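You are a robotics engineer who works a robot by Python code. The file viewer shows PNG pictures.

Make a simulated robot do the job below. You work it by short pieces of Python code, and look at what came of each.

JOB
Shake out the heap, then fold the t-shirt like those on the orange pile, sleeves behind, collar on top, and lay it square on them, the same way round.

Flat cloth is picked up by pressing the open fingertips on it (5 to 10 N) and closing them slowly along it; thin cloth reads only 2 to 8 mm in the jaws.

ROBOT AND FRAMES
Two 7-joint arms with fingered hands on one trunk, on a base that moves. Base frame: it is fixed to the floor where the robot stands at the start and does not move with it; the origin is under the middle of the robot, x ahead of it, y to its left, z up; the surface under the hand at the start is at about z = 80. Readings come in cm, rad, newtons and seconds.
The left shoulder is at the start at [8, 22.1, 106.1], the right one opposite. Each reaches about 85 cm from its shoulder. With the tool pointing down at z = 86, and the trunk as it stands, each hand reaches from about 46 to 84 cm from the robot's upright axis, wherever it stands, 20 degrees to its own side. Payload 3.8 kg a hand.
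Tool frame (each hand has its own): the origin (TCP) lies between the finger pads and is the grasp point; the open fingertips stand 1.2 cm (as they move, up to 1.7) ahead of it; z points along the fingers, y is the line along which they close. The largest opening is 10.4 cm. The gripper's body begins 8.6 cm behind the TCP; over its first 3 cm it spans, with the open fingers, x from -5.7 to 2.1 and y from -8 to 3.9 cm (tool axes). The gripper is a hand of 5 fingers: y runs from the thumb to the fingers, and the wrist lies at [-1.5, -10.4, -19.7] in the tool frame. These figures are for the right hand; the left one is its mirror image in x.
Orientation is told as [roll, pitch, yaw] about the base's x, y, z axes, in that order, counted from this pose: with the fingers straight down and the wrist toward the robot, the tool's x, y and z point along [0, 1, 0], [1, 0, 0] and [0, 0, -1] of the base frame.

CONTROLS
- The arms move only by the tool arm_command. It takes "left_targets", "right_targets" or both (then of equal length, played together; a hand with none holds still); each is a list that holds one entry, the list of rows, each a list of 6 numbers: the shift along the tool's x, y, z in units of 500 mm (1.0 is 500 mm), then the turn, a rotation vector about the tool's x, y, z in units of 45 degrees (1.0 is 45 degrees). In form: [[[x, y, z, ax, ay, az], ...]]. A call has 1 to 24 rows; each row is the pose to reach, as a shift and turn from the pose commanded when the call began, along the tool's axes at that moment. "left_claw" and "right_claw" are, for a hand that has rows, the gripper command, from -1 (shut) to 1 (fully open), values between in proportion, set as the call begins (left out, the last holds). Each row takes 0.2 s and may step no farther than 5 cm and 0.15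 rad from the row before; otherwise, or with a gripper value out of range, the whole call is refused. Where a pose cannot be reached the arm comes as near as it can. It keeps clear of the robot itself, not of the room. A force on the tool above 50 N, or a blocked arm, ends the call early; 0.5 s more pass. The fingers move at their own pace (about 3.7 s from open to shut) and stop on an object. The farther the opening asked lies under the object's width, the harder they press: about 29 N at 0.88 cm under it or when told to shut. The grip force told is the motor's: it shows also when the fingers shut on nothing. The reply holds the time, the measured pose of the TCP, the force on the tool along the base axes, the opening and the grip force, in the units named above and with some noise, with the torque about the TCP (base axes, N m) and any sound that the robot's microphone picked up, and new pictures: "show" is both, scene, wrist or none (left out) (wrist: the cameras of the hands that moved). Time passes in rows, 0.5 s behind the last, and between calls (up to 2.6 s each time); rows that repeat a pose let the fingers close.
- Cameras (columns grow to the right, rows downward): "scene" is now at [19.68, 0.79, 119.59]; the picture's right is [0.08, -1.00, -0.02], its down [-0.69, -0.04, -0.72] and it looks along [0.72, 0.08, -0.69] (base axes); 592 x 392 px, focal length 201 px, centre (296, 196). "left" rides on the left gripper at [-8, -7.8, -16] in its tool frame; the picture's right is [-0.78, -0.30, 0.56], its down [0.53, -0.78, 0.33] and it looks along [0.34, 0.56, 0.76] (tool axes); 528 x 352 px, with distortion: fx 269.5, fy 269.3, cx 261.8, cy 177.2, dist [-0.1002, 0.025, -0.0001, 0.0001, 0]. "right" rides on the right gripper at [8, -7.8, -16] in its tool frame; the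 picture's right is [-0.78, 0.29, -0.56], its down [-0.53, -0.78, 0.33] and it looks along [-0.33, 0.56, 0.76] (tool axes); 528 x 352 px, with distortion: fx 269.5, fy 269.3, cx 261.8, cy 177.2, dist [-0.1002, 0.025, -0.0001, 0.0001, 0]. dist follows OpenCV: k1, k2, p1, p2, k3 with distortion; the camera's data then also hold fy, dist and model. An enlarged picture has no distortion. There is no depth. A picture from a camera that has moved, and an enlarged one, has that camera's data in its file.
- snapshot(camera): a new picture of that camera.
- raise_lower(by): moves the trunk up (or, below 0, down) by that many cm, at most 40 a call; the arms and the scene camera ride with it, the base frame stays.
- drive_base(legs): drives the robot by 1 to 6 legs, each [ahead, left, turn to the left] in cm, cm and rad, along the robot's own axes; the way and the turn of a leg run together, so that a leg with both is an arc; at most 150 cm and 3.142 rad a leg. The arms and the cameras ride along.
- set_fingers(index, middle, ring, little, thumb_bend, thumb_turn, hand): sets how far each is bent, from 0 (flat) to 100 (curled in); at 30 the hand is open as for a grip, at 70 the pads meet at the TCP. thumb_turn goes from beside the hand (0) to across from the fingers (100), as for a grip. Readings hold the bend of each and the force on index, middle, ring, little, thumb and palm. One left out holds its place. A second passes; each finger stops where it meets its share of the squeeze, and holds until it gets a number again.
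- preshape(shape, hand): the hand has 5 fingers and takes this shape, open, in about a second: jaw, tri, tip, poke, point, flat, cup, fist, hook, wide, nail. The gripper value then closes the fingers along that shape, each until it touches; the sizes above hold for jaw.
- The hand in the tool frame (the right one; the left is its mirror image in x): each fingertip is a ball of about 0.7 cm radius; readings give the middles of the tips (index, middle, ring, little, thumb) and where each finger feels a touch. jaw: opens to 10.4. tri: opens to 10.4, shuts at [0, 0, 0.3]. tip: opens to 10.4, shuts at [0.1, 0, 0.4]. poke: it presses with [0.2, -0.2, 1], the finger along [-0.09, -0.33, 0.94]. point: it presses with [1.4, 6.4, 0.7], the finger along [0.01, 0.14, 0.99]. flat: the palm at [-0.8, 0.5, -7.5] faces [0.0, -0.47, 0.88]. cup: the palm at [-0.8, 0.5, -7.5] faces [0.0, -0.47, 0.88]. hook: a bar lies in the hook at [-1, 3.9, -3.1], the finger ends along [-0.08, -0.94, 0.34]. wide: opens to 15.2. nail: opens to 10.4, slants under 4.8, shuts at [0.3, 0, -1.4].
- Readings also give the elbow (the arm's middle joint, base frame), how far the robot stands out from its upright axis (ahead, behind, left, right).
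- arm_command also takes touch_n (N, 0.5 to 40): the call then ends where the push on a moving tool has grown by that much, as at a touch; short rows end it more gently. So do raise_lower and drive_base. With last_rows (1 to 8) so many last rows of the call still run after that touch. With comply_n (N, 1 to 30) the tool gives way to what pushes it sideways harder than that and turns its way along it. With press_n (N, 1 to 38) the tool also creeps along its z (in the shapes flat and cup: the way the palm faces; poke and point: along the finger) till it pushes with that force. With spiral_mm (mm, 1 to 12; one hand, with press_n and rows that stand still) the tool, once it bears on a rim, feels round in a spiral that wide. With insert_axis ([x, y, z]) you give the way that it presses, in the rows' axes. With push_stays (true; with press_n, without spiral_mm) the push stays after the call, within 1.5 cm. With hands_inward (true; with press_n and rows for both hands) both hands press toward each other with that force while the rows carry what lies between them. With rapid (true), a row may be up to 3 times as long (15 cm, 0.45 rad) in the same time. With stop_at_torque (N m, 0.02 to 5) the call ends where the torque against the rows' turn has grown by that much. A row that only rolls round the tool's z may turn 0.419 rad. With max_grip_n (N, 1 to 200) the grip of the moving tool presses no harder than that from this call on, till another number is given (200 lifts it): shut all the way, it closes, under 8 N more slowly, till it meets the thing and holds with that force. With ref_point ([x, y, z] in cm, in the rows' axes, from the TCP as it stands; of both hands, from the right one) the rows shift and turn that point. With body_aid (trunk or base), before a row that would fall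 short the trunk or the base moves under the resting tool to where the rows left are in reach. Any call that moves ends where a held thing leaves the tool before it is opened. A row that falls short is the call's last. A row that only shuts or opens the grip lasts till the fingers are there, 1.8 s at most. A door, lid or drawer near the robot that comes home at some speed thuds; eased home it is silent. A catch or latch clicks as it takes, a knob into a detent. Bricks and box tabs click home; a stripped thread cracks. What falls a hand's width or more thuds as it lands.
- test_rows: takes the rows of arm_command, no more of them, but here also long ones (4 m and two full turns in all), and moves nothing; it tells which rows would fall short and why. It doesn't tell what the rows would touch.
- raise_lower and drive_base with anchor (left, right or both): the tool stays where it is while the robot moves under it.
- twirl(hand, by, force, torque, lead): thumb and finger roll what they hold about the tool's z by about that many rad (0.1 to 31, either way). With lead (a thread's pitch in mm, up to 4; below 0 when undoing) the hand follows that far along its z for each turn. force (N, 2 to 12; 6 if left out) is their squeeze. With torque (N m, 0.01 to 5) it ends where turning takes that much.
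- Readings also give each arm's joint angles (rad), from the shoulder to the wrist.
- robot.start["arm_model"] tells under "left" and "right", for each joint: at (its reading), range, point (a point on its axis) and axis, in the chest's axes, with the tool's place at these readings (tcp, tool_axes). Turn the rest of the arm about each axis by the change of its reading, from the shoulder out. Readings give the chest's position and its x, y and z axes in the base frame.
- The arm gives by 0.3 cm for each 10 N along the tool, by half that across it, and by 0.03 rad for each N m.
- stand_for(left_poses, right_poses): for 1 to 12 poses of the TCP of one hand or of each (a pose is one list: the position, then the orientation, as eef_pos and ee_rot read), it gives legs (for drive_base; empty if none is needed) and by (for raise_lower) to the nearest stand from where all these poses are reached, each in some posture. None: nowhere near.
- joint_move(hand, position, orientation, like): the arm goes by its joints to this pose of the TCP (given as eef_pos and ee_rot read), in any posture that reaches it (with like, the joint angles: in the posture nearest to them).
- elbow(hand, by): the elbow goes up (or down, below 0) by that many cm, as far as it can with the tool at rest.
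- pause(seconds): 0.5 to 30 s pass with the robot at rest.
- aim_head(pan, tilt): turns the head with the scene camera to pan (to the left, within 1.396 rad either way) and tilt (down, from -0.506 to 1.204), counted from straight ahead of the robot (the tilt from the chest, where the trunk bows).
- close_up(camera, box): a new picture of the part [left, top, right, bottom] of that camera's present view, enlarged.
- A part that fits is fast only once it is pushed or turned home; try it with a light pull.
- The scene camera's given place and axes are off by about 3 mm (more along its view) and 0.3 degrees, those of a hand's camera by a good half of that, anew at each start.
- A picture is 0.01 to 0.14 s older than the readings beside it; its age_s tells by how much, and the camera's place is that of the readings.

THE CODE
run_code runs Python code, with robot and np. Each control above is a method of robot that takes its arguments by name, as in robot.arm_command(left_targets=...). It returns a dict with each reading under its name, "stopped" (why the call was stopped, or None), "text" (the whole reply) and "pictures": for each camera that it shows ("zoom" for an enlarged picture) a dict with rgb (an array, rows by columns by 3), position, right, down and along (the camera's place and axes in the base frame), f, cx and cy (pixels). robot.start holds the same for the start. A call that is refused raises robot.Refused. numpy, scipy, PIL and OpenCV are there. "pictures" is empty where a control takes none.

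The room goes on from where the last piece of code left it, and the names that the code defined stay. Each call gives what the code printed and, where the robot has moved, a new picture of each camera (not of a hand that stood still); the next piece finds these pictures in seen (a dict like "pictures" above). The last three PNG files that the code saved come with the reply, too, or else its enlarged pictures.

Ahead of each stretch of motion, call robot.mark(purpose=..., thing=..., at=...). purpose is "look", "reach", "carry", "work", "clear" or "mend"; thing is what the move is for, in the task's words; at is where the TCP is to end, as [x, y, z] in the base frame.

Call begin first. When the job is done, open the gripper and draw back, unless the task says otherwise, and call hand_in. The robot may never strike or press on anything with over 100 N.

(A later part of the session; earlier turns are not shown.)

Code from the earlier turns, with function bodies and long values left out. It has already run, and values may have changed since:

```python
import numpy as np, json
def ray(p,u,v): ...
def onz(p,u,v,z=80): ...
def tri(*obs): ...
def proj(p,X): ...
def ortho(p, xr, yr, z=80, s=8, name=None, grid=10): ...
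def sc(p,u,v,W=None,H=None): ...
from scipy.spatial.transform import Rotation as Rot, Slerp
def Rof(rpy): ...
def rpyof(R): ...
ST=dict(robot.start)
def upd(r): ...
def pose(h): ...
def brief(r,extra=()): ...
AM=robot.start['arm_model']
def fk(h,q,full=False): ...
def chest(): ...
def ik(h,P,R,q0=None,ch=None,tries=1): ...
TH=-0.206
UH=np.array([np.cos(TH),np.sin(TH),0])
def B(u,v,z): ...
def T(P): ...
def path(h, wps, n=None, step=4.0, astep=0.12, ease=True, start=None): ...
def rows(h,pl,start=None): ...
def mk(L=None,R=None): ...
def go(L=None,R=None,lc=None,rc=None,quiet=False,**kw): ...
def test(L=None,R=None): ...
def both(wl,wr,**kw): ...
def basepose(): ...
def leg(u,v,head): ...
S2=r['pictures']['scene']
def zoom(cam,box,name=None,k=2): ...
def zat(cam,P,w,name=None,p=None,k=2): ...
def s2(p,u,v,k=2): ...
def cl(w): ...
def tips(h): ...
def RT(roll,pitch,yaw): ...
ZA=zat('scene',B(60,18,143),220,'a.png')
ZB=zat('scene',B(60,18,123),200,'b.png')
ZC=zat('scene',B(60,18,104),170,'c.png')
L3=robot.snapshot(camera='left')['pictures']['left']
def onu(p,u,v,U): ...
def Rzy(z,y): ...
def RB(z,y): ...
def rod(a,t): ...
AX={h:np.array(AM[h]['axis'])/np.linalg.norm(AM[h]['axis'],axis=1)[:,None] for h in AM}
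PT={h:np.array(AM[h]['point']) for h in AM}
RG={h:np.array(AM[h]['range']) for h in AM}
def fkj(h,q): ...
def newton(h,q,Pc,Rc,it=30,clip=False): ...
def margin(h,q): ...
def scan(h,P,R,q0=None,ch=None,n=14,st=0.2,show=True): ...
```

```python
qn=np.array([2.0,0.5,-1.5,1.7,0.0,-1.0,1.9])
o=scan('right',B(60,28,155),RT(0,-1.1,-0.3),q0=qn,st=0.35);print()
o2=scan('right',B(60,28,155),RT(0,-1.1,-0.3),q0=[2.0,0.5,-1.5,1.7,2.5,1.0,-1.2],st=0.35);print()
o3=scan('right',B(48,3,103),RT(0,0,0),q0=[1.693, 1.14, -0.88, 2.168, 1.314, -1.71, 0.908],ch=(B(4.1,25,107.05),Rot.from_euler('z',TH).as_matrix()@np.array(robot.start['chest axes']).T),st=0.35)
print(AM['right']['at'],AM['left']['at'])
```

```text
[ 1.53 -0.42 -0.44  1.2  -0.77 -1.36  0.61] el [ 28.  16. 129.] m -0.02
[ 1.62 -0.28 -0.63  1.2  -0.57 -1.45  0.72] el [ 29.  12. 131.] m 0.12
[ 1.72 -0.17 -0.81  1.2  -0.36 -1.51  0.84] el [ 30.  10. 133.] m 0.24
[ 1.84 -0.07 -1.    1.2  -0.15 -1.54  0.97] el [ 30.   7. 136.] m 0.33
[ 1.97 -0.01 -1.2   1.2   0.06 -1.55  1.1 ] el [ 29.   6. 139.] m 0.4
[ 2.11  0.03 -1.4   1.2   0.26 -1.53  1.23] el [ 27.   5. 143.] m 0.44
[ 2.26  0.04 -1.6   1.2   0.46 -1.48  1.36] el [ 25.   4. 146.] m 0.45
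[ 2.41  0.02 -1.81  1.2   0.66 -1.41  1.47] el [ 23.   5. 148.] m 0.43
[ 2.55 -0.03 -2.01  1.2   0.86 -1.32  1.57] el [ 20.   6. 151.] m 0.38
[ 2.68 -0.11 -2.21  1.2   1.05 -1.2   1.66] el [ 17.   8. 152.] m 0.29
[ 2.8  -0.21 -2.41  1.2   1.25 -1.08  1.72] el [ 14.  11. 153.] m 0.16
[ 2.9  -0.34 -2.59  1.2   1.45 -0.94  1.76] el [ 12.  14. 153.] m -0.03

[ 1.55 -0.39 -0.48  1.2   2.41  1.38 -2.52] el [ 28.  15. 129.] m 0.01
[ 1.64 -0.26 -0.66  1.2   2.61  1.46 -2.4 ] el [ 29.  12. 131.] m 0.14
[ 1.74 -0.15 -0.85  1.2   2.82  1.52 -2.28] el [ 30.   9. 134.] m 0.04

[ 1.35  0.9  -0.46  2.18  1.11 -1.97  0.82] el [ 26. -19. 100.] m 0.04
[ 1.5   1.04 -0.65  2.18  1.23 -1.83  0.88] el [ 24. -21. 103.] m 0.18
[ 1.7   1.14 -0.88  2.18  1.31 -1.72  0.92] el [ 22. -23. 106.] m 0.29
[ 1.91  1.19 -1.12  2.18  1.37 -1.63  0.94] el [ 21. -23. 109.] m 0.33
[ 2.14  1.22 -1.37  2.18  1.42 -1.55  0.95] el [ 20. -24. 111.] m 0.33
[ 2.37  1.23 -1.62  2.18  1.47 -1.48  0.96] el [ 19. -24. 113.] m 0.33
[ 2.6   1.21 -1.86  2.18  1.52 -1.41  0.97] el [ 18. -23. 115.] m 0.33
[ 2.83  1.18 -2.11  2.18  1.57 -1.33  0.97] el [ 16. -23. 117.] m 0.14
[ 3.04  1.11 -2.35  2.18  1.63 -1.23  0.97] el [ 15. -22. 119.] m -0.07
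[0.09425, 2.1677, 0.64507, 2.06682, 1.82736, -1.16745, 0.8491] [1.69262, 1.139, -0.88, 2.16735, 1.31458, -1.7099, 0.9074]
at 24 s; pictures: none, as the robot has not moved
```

```python
Ra=RB((1,-0.45,0.0),(-0.2,-0.55,0.8))
Pp=B(45,26,135)
pl=path('left',[(B(45,37,130),RT(0,-0.9,-0.2)),(Pp,Ra)],step=3.5)
t=test(L=pl)
scan('left',Pp,Ra,st=0.4);
print(robot.test_rows(**mk(L=path('left',[(B(45,37,130),RT(0,-0.9,-0.2)),(Pp,Ra),(B(58,19,137),Ra)],step=4.4,astep=.14)))['text'])
```

```text
left hand would fall short: row 8, 9, 10, 11, 12, 13, 14, 15, 16, 17, 18, 19 (row 8: joint 4 at its end (1 is at the shoulder); short by 0.9 cm and 0.07 rad; another posture of the arm reaches the last pose; with body_aid the robot looks for a place from which the rows are in reach)
left fingertips at the last pose, as now bent (base frame): [[47.1, 12.9, 139.4], [48.0, 13.9, 140.4], [48.4, 15.2, 141.5], [47.7, 17.5, 142.2], [51.4, 18.9, 130.3]]
[ 2.59  0.71 -2.59  2.37 -0.88 -1.17  2.12] el [ 17.  65. 146.] m -0.02
[ 2.4   0.88 -2.39  2.37 -0.92 -1.01  1.98] el [ 17.  68. 141.] m 0.14
[ 2.17  1.   -2.16  2.37 -0.94 -0.88  1.86] el [ 18.  70. 136.] m 0.14
[ 1.91  1.06 -1.9   2.37 -0.95 -0.78  1.76] el [ 18.  71. 132.] m 0.14
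[ 1.65  1.09 -1.63  2.37 -0.93 -0.68  1.66] el [ 18.  71. 128.] m 0.14
[ 1.39  1.08 -1.37  2.37 -0.9  -0.6   1.54] el [ 18.  71. 125.] m 0.14
[ 1.14  1.04 -1.12  2.37 -0.85 -0.51  1.4 ] el [ 18.  71. 121.] m 0.14
[ 0.93  0.97 -0.9   2.37 -0.74 -0.42  1.21] el [ 17.  70. 118.] m 0.14
[ 0.78  0.88 -0.74  2.37 -0.58 -0.35  0.97] el [ 17.  68. 114.] m 0.14
[ 0.67  0.8  -0.64  2.37 -0.37 -0.3   0.69] el [ 17.  67. 112.] m 0.14
[ 0.6   0.72 -0.56  2.37 -0.13 -0.28  0.39] el [ 16.  65. 110.] m 0.14
[ 0.54  0.64 -0.5   2.37  0.11 -0.28  0.09] el [ 16.  63. 108.] m 0.14
[ 0.49  0.55 -0.44  2.37  0.35 -0.3  -0.2 ] el [ 15.  61. 106.] m 0.14
[ 0.44  0.45 -0.39  2.37  0.57 -0.35 -0.5 ] el [ 15.  59. 104.] m 0.14
[ 0.38  0.3  -0.32  2.37  0.76 -0.43 -0.79] el [ 14.  55. 102.] m 0.14
[ 0.32  0.11 -0.25  2.37  0.89 -0.57 -1.05] el [ 13.  49. 101.] m 0.14
[ 0.27 -0.13 -0.19  2.37  0.94 -0.75 -1.27] el [ 11.  42. 100.] m 0.14
[ 0.22 -0.4  -0.12  2.37  0.94 -0.95 -1.47] el [ 10.  35. 102.] m -0.0
left hand would fall short: row 7, 8, 9, 10, 11, 12, 13, 14, 15, 16 (row 7: joint 4 at its end (1 is at the shoulder); short by 1.1 cm and 0.087 rad; another posture of the arm reaches the last pose; with body_aid the robot looks for a place from which the rows are in reach)
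left fingertips at the last pose, as now bent (base frame): [[58.4, 3.4, 141.4], [59.2, 4.4, 142.5], [59.7, 5.7, 143.6], [59.0, 7.9, 144.2], [62.7, 9.4, 132.3]]
at 24 s; pictures: scene
```

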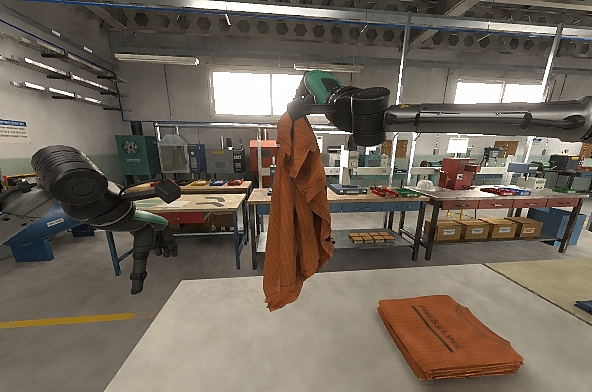

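```python
Pp=B(46.5,26,135)
pl=path('left',[(B(50,37,129),RT(0,-0.75,-0.35)),(Pp,Ra)],step=3.5)
t=test(L=pl)
if 'every row' in t['text']:
    robot.mark(purpose='reach',thing='t-shirt shoulder (hanging)',at=B(57,19,137).tolist())
    r=go(L=pl,lc=cl(5),show='both')
    L4=r['pictures']['left'];S4=r['pictures']['scene']
    ZL=zat('left',B(57,18,138),260,'a.png')
    ZE=zat('scene',B(60,16,140),110,'b.png')
```

```text
every row is in reach
left fingertips at the last pose, as now bent (base frame): [[48.6, 12.6, 139.4], [49.4, 13.6, 140.5], [49.9, 14.9, 141.5], [49.2, 17.2, 142.2], [52.9, 18.6, 130.3]]
t 28.3 stopped: None
  left [50.65, 15.94, 135.02] [1.576, -0.939, -2.21] F [0.4, 0.6, -1.4] w 4.96 gf 0.0 ff [0.1, 0.0, 0.1, 0.1, 0.0, 0.1]
  right [62.45, 5.47, 155.93] [-0.03, -1.302, 0.121] F [0.0, -0.4, -1.7] w 0.0 gf 29.1 ff [0.1, 0.1, 0.0, 0.0, 0.0, 0.1]
  | left joints allow a turn about the tool's z of: [1.571, -0.873]
at 28 s; pictures: scene, left, a.png, b.png
```

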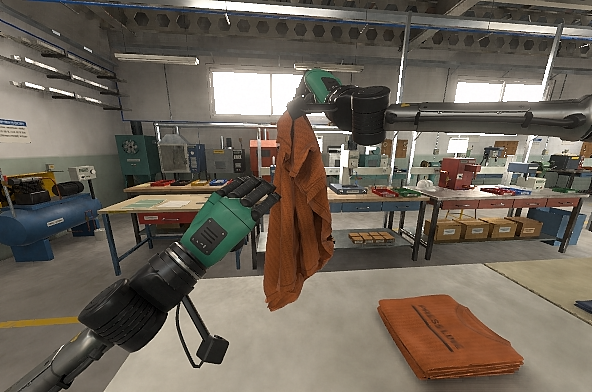

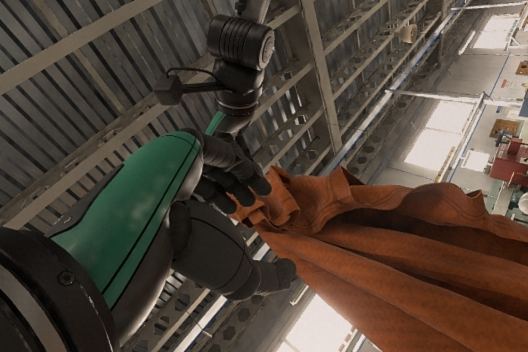

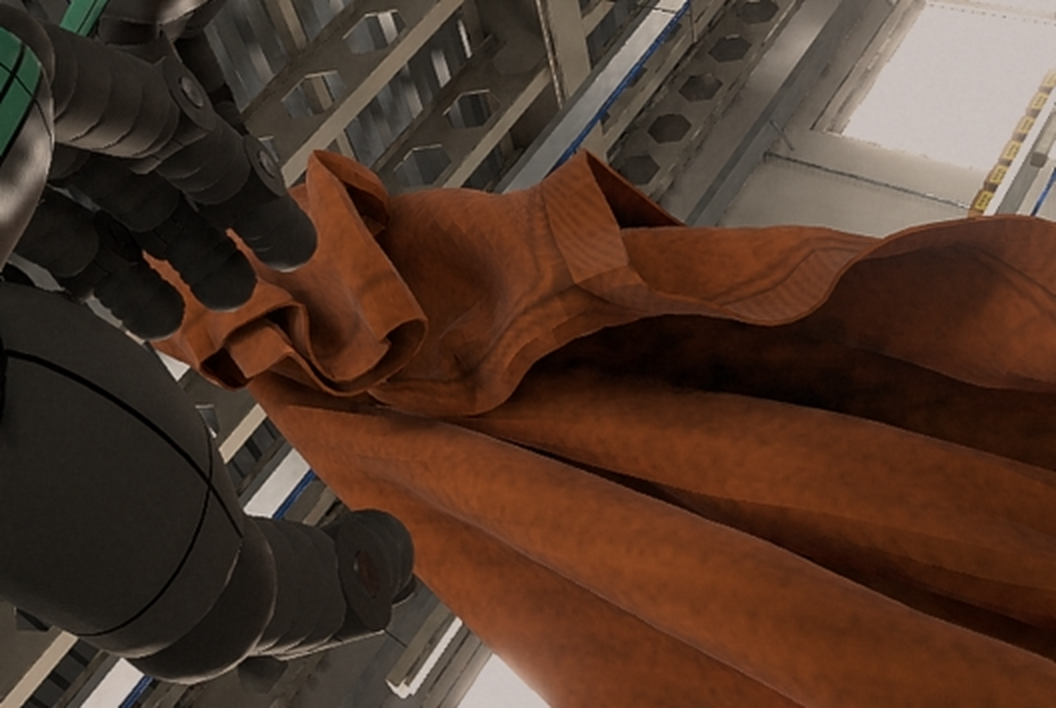

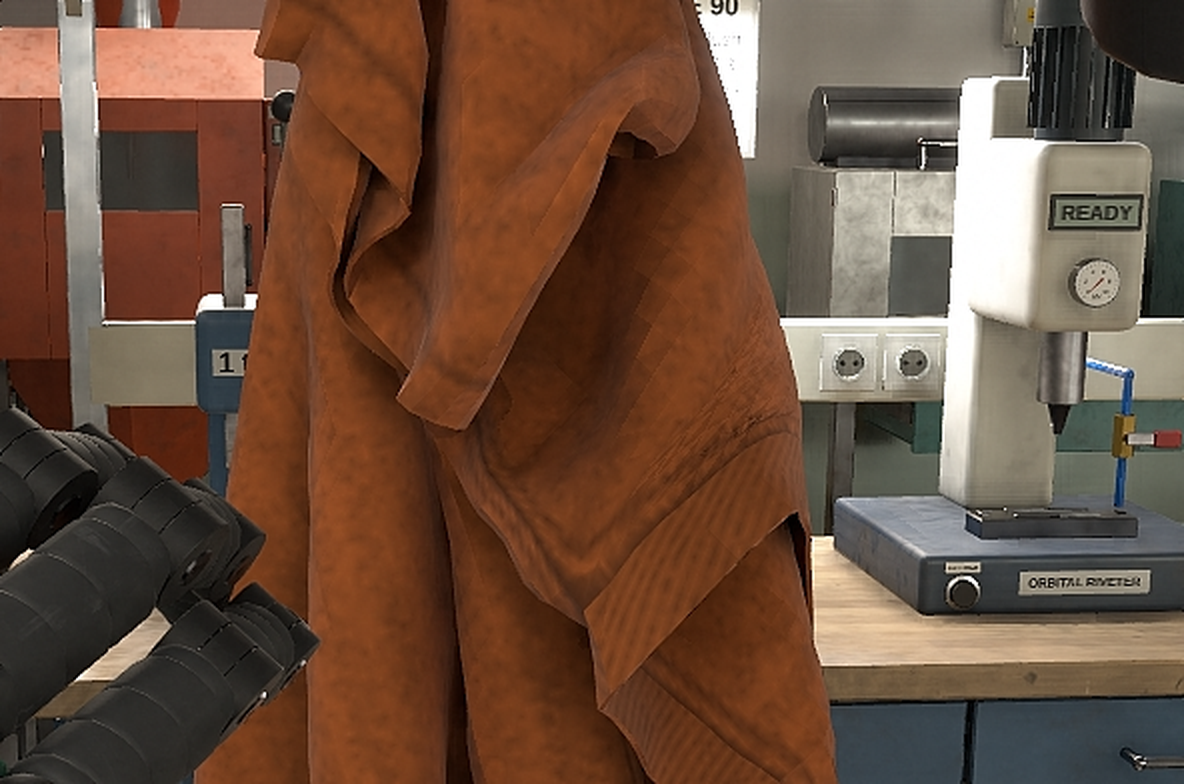

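```python
def tt(*o):
    x,e=tri(*o);return T(x).round(1).tolist(),e
print('rib corner',tt(s2(ZE,605,710),s2(ZL,632,268)))
print('rib base',tt(s2(ZE,585,612),s2(ZL,575,285)))
print('sleeve tip',tt(s2(ZE,467,428),s2(ZL,422,322)))
print('front rib',tt(s2(ZE,797,512),s2(ZL,585,150)))
def epi(oa,pb,pts):
    # nearest point of polyline pts in pb to the ray oa
    best=None
    for a,b in zip(pts[:-1],pts[1:]):
        for t in np.linspace(0,1,30):
            q=np.array(a)*(1-t)+np.array(b)*t;x,e=tri(oa,s2(pb,*q))
            o,d=ray(*oa);ee=np.linalg.norm(np.cross(x-o,d))
            if best is None or ee<best[0]:best=(ee,T(x).round(1),q.round(0))
    return round(best[0],2),best[1],best[2]
seamL=[(385,385),(430,392),(470,385),(500,345),(530,312),(575,288)]
for q in[(455,440),(475,475),(500,515),(540,570),(570,600)]:print(q,epi(s2(ZE,*q),ZL,seamL))
ZL2=zoom('left',[270,170,370,237],'a.png')
```

```text
rib corner ([52.8, 16.8, 134.4], [0.17, 0.17])
rib base ([54.2, 17.0, 136.2], [0.17, 0.17])
sleeve tip ([55.4, 19.5, 139.9], [0.09, 0.09])
front rib ([53.8, 12.8, 138.3], [0.12, 0.12])
(455, 440) (np.float64(0.0), array([ 58.3,  19.5, 139.3]), array([455., 388.]))
(475, 475) (np.float64(0.01), array([ 57.6,  19.2, 138.6]), array([476., 377.]))
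(500, 515) (np.float64(0.0), array([ 56.4,  18.7, 138. ]), array([495., 352.]))
(540, 570) (np.float64(0.0), array([ 54.9,  18.1, 137. ]), array([526., 317.]))
(570, 600) (np.float64(0.01), array([ 54.4,  17.5, 136.5]), array([553., 300.]))
at 28 s; pictures: a.png
```

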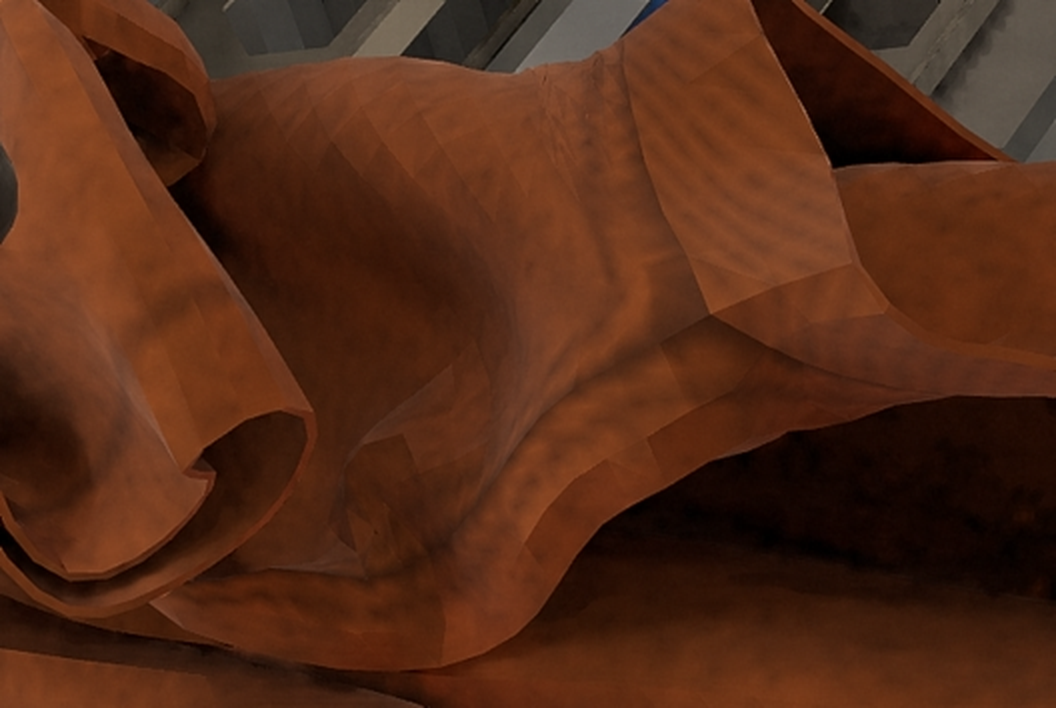

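```python
ZL3=zoom('left',[390,160,528,252],'a.png')
ZD=zat('scene',B(60,12,119),90,'b.png')
```

```text
at 28 s; pictures: a.png, b.png
```

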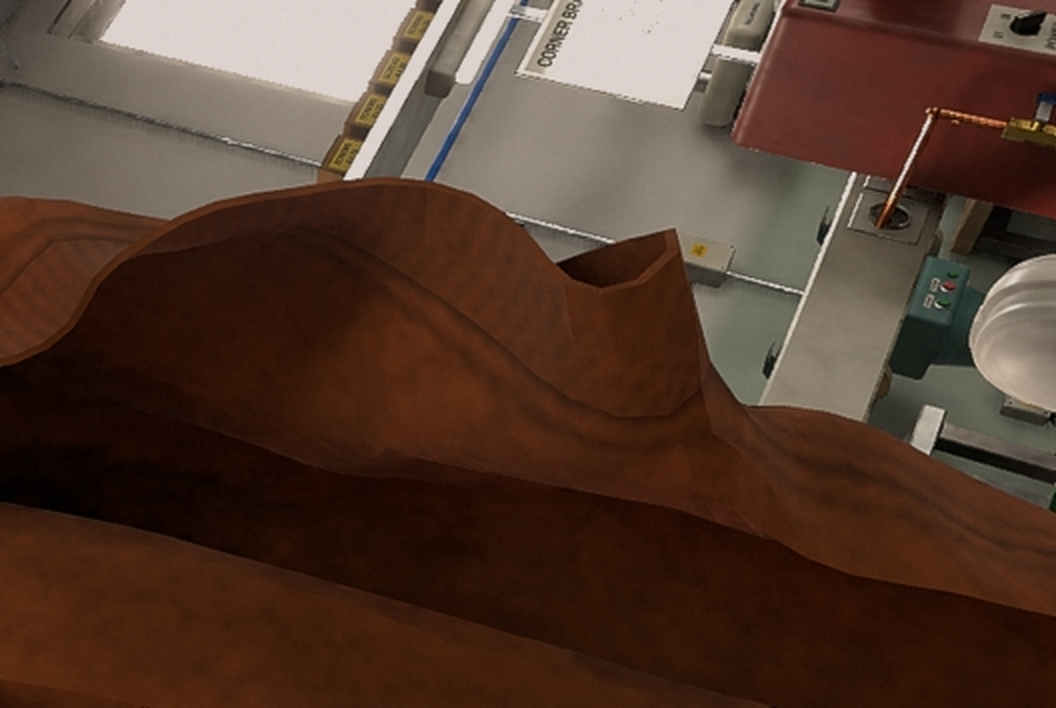

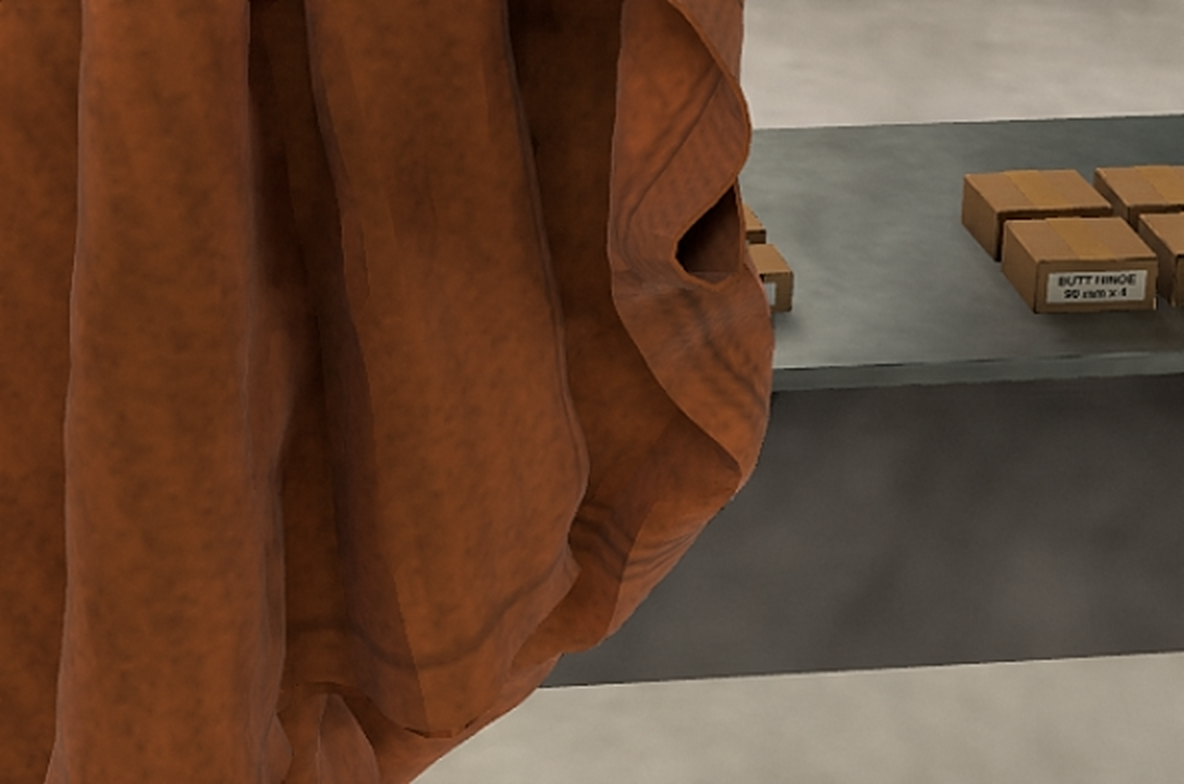

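```python
print('nB corner',tt(s2(ZD,722,287),s2(ZL3,675,232)))
print('nB back',tt(s2(ZD,676,258),s2(ZL3,600,290)))
sl=[(715,420),(800,440),(900,480),(1050,560)]
for q in[(705,320),(725,365),(755,405)]:print(q,epi(s2(ZD,*q),ZL3,sl))
ZL4=zoom('left',[468,180,528,260],'a.png')
for P,Rr in [((57,10,116),RB((1,-0.5,0.2),(0.4,1,0))),((57,10,116),RB((1,-0.3,0.3),(0.3,1,0.3)))]:
    scan('left',B(*P),Rr,st=0.5);print()
```

```text
nB corner ([52.6, 11.5, 124.9], [0.28, 0.28])
nB back ([53.1, 12.3, 125.3], [0.23, 0.23])
(705, 320) (np.float64(0.0), array([ 56. ,  11. , 122.8]), array([800., 440.]))
(725, 365) (np.float64(0.0), array([ 57.6,  10.1, 121. ]), array([967., 516.]))
(755, 405) (np.float64(0.28), array([ 58.5,   9.4, 119.8]), array([1050.,  560.]))
[ 1.27 -0.11 -1.71  1.29  2.71  1.67  0.27] el [ 29.  41. 118.] m 0.15
[ 1.04 -0.11 -1.46  1.29  2.41  1.56  0.1 ] el [ 26.  41. 113.] m 0.29
[ 0.82 -0.16 -1.21  1.29  2.12  1.4  -0.03] el [ 23.  39. 108.] m 0.24
[ 0.6  -0.27 -0.97  1.29  1.84  1.21 -0.12] el [ 18.  37. 105.] m 0.13
[ 0.41 -0.43 -0.74  1.29  1.54  1.   -0.15] el [ 13.  33. 105.] m -0.03

[ 1.27 -0.33 -1.89  0.92  2.69  1.82  0.24] el [ 27.  35. 118.] m 0.07
[ 1.1  -0.3  -1.63  0.92  2.34  1.73  0.12] el [ 25.  36. 115.] m 0.1
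[ 0.92 -0.31 -1.36  0.92  1.99  1.6   0.03] el [ 23.  35. 111.] m 0.09
[ 0.75 -0.37 -1.08  0.92  1.66  1.45 -0.  ] el [ 20.  34. 109.] m 0.03
[ 0.6  -0.47 -0.82  0.92  1.31  1.3   0.01] el [ 17.  32. 108.] m -0.07
at 28 s; pictures: a.png
```

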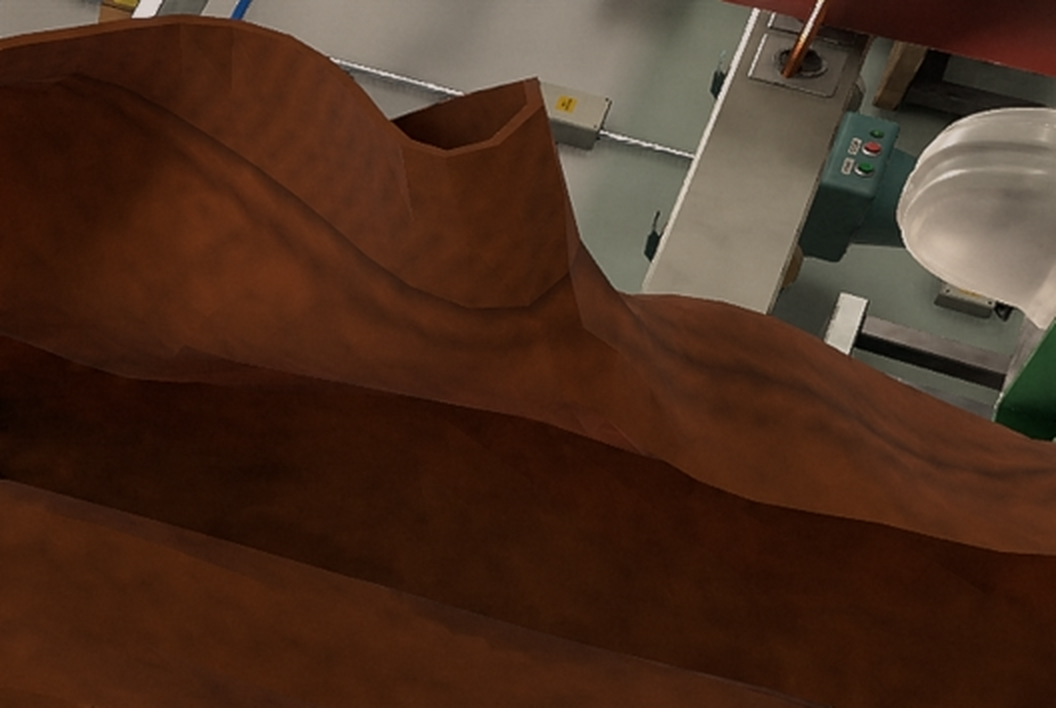

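```python
Ra2=RB((0.72,-0.66,0.2),(-0.42,-0.17,0.89))
P1=B(54.8,20.2,135.6)
pl=path('left',[(B(52,22.5,134.8),Ra2),(P1,Ra2)],step=1.6,astep=0.08)
t=test(L=pl)
if 'every row' in t['text']:
    r=go(L=pl,lc=cl(2.4),show='both')
    print([T(x).round(1).tolist() for x in tips('left')])
    ZL=zoom('left',[190,150,370,270],'a.png')
    ZE=zat('scene',B(58,18,138),100,'b.png')
```

```text
every row is in reach
left fingertips at the last pose, as now bent (base frame): [[56.2, 7.6, 138.3], [57.4, 8.6, 139.0], [58.2, 9.9, 139.6], [58.5, 11.7, 140.2], [59.4, 8.6, 132.7]]
t 30.9 stopped: None
  left [57.85, 8.57, 135.55] [2.03, -1.103, -2.938] F [-0.3, 0.8, -1.3] w 2.21 gf 0.1 ff [0.0, 0.0, 0.0, 0.1, 0.0, 0.0]
  right [62.45, 5.48, 155.93] [-0.03, -1.302, 0.122] F [-0.1, -0.3, -1.6] w 0.0 gf 29.2 ff [0.0, 0.0, 0.1, 0.0, 0.0, 0.1]
  | left joints allow a turn about the tool's z of: [4.712, -0.873]
[[54.1, 19.2, 137.0], [54.9, 20.4, 137.7], [55.6, 21.8, 138.4], [55.6, 23.7, 138.9], [55.9, 20.4, 133.9]]
at 31 s; pictures: scene, left, a.png, b.png
```

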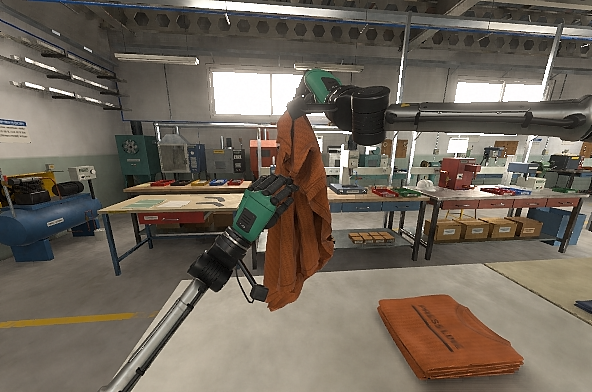

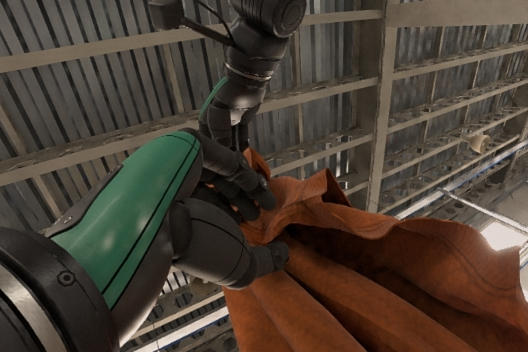

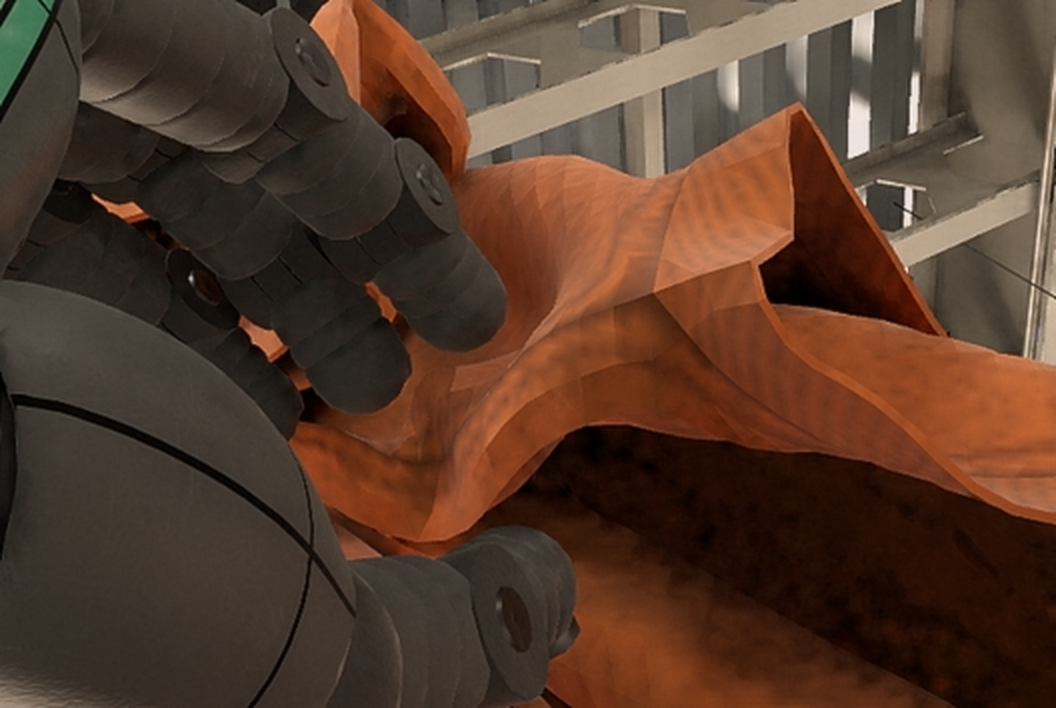

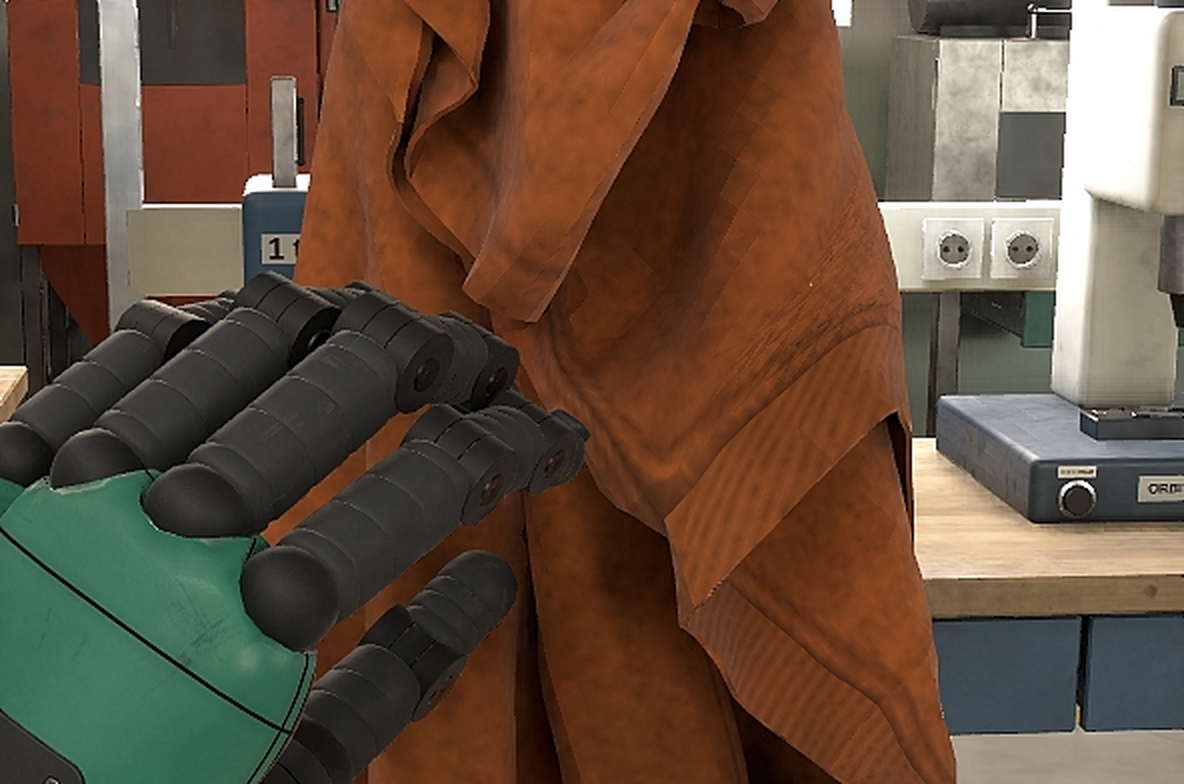

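```python
pl=path('left',[(B(56.8,19.6,137.0),Ra2),(B(58.2,18.4,139.2),Ra2)],step=0.9)
r=go(L=pl,show='both')
print([T(x).round(1).tolist() for x in tips('left')])
ZL=zoom('left',[190,150,370,270],'a.png')
ZE=zat('scene',B(58,18,140),100,'b.png')
```

```text
t 32.6 stopped: None
  left [60.73, 6.11, 139.23] [2.044, -1.108, -2.941] F [-0.3, 1.2, -1.8] w 2.21 gf 0.1 ff [0.0, 0.1, 0.0, 0.0, 0.1, 0.0]
  right [62.46, 5.46, 155.93] [-0.03, -1.302, 0.121] F [-0.1, -0.2, -1.4] w 0.0 gf 28.8 ff [0.1, 0.0, 0.0, 0.1, 0.0, 0.1]
  | left joints allow a turn about the tool's z of: [4.712, -0.873]
[[57.4, 17.4, 140.7], [58.2, 18.6, 141.4], [58.9, 20.1, 142.1], [58.9, 21.9, 142.5], [59.2, 18.6, 137.5]]
at 33 s; pictures: scene, left, a.png, b.png
```

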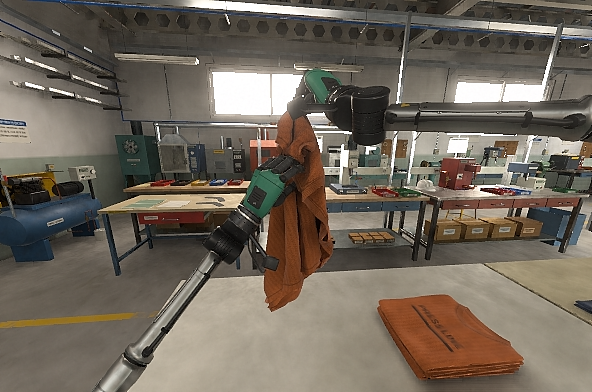

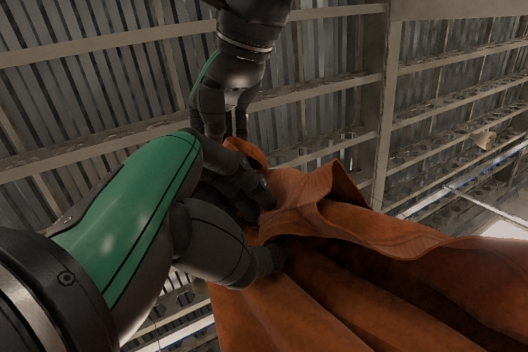

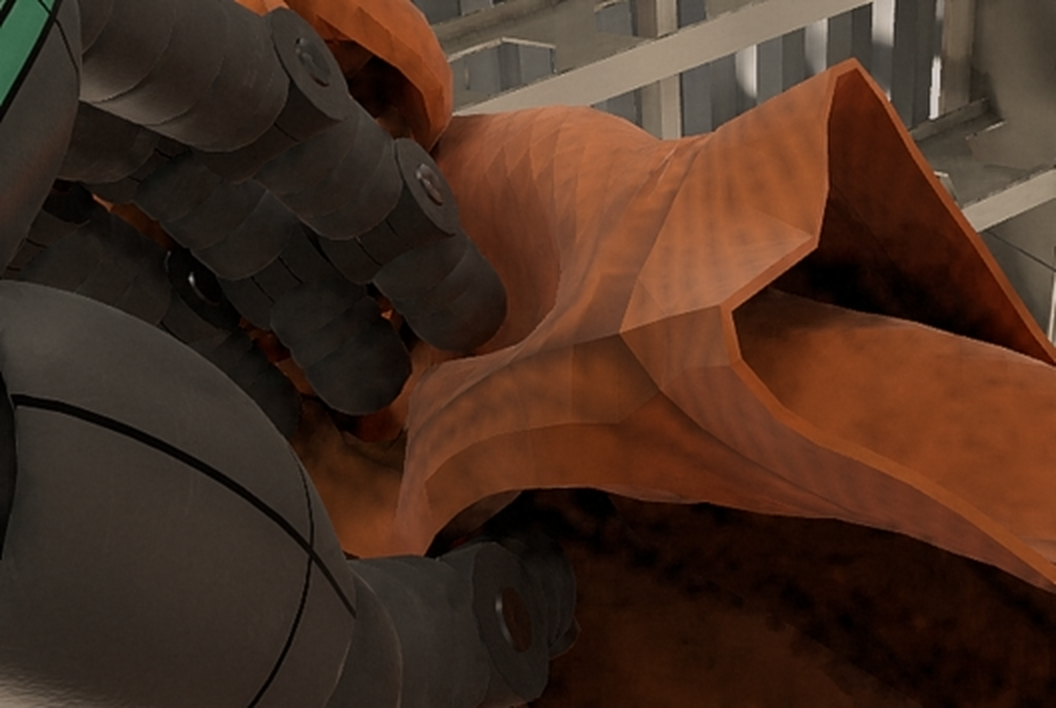

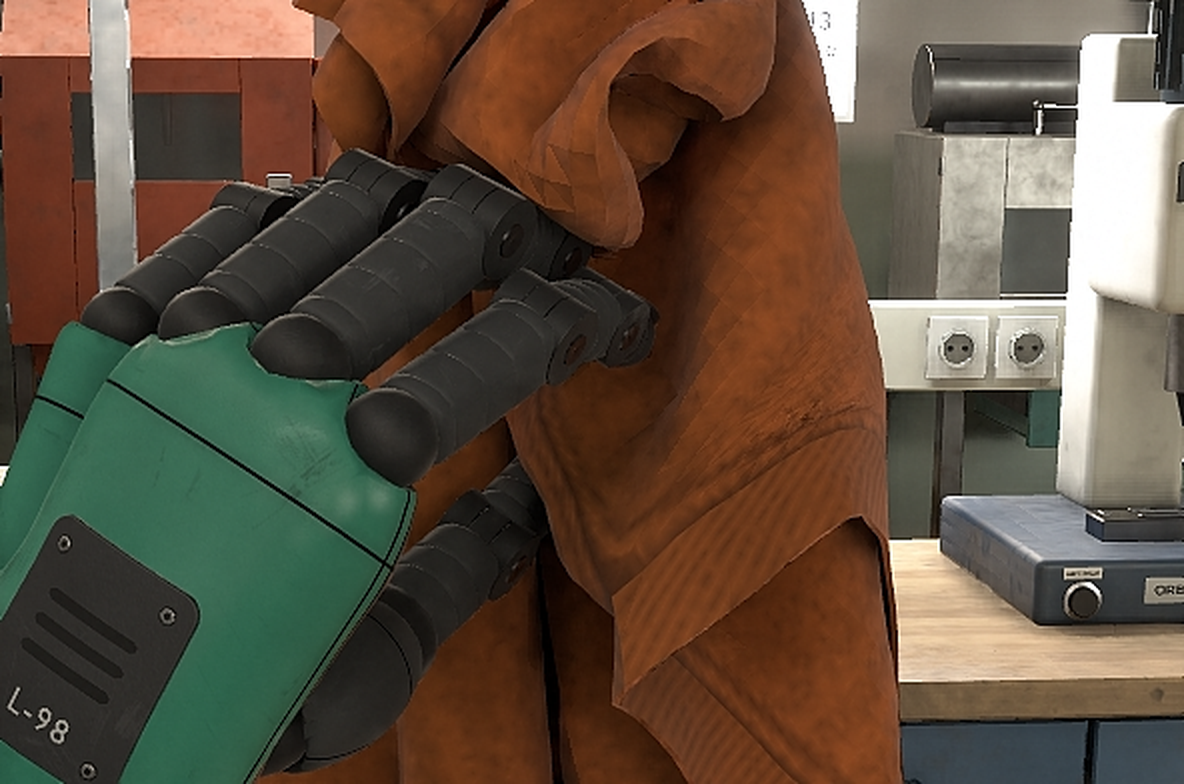

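```python
P,Rr=pose('left')
r=go(L=[(P,Rr)]*5,lc=-1,quiet=True)
robot.mark(purpose='work',thing='t-shirt: take it over by the shoulder',at=B(58,38,153).tolist())
pl=path('left',[(B(55.5,23.5,141.5),Ra2)],step=1.8)
r=go(L=pl,show='both')
ZL=zoom('left',[170,140,380,280],'a.png')
ZE=zat('scene',B(58,20,142),130,'b.png')
```

```text
t 37.8 stopped: None
  left [59.12, 11.67, 141.5] [2.024, -1.105, -2.93] F [-0.2, 0.6, -1.3] w 0.0 gf 29.1 ff [0.1, 0.1, 0.0, 0.0, 0.0, 0.0]
  right [62.45, 5.46, 155.92] [-0.03, -1.302, 0.121] F [-0.1, -0.5, -1.5] w 0.0 gf 28.8 ff [0.0, 0.1, 0.1, 0.1, 0.0, 0.1]
  | left joints allow a turn about the tool's z of: [4.538, -1.047]
at 38 s; pictures: scene, left, a.png, b.png
```

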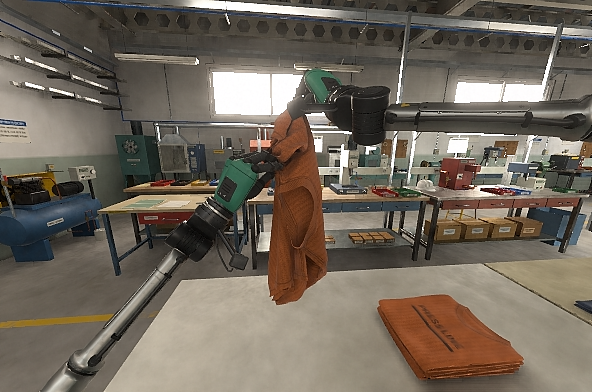

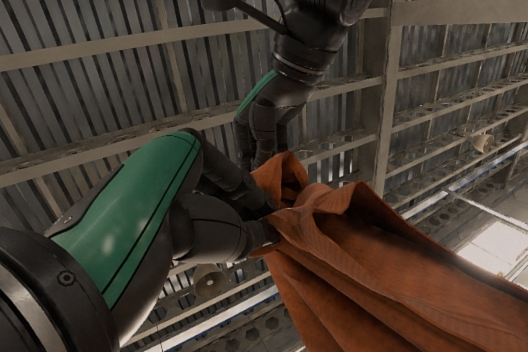

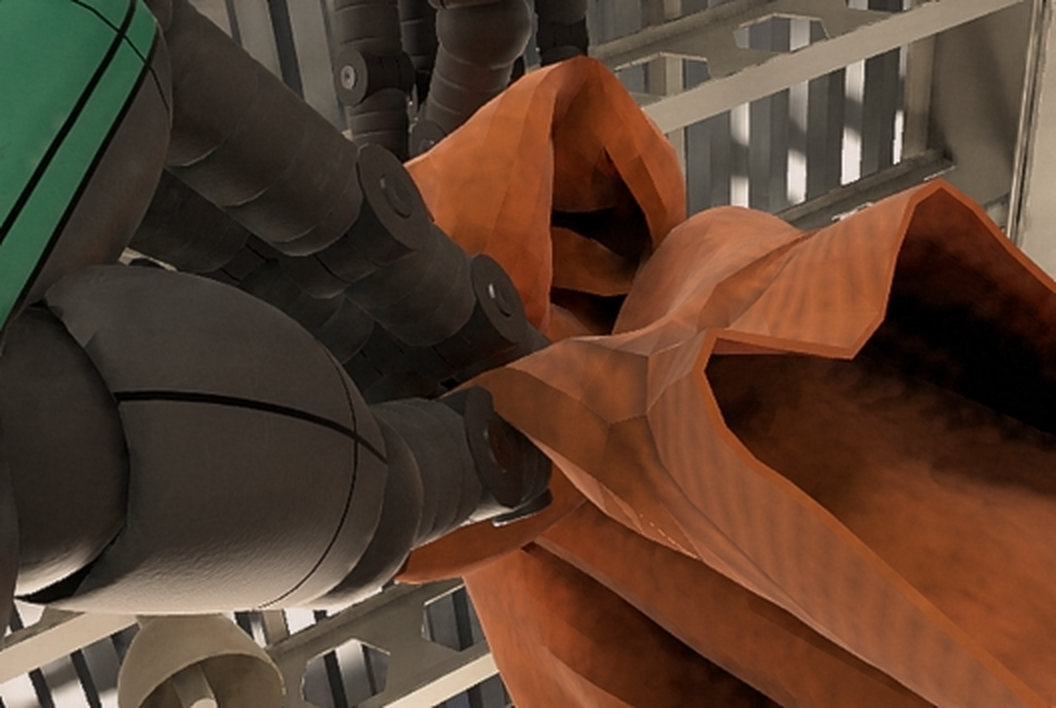

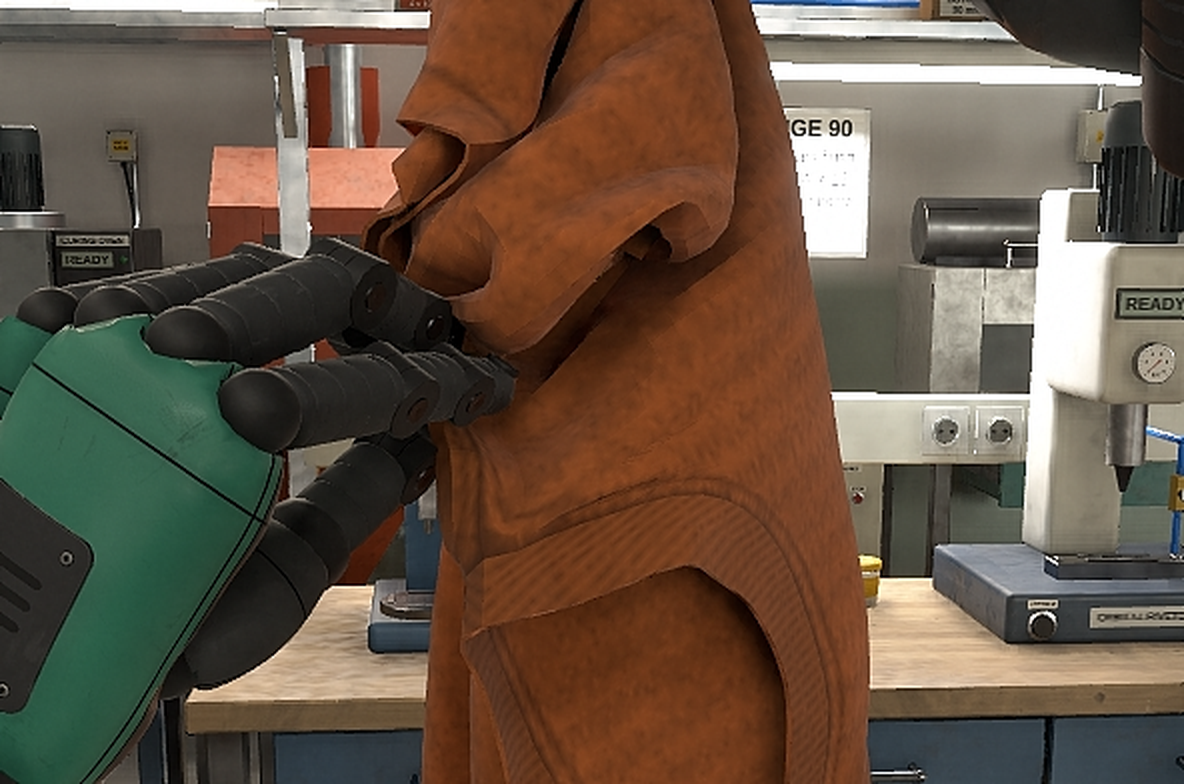

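```python
Rl=RT(0,-1.05,-0.3)
L,R=both([(B(56,27,144),Rot.from_matrix([Ra2,Rl]).mean([.8,.2]).as_matrix()),(B(62,32,152),Rl)],[(B(56,11,155),RT(0,-1.3,0.3)),(B(48,-8,140),RT(0,-1.2,0.3))],step=3.0,astep=0.1)
pL,pR=pose('left'),pose('right')
L=[pL]*2+L;R=[pR]*2+R
t=test(L=L,R=R)
if 'fall short' not in t['text']:
    r=go(L=L,R=R,rc=cl(5),show='both')
    print(r['right_joint angles'],r['left_joint angles'])
    ZA=zat('scene',B(62,30,138),200,'a.png')
    ZB=zat('scene',B(62,30,112),200,'b.png')
```

```text
every row is in reach
left fingertips at the last pose, as now bent (base frame): [[67.6, 17.8, 152.3], [68.3, 19.4, 152.2], [68.6, 21.0, 151.9], [68.5, 22.8, 152.8], [67.4, 18.7, 151.4]]
right fingertips at the last pose, as now bent (base frame): [[46.0, -16.7, 140.6], [45.3, -18.7, 139.5], [45.5, -20.3, 139.8], [44.6, -22.0, 140.6], [45.3, -17.7, 139.9]]
t 45.6 stopped: None
  left [67.32, 18.64, 152.02] [-0.003, -1.047, -0.503] F [1.0, 0.0, -2.2] w 0.0 gf 29.1 ff [0.0, 0.1, 0.0, 0.0, 0.1, 0.0]
  right [45.23, -17.61, 139.94] [0.005, -1.201, 0.086] F [0.1, -0.2, -0.4] w 4.95 gf 0.1 ff [0.0, 0.0, 0.1, 0.0, 0.1, 0.0]
  | left joints allow a turn about the tool's z of: [1.745, -2.269]
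  | right joints allow a turn about the tool's z of: [3.316, 0.0]
[-0.386, 1.246, 0.894, 2.227, 1.044, -0.3, 0.494] [1.702, 0.593, -0.944, 1.613, 0.585, -0.906, 0.791]
at 46 s; pictures: scene, right, left, a.png, b.png
```

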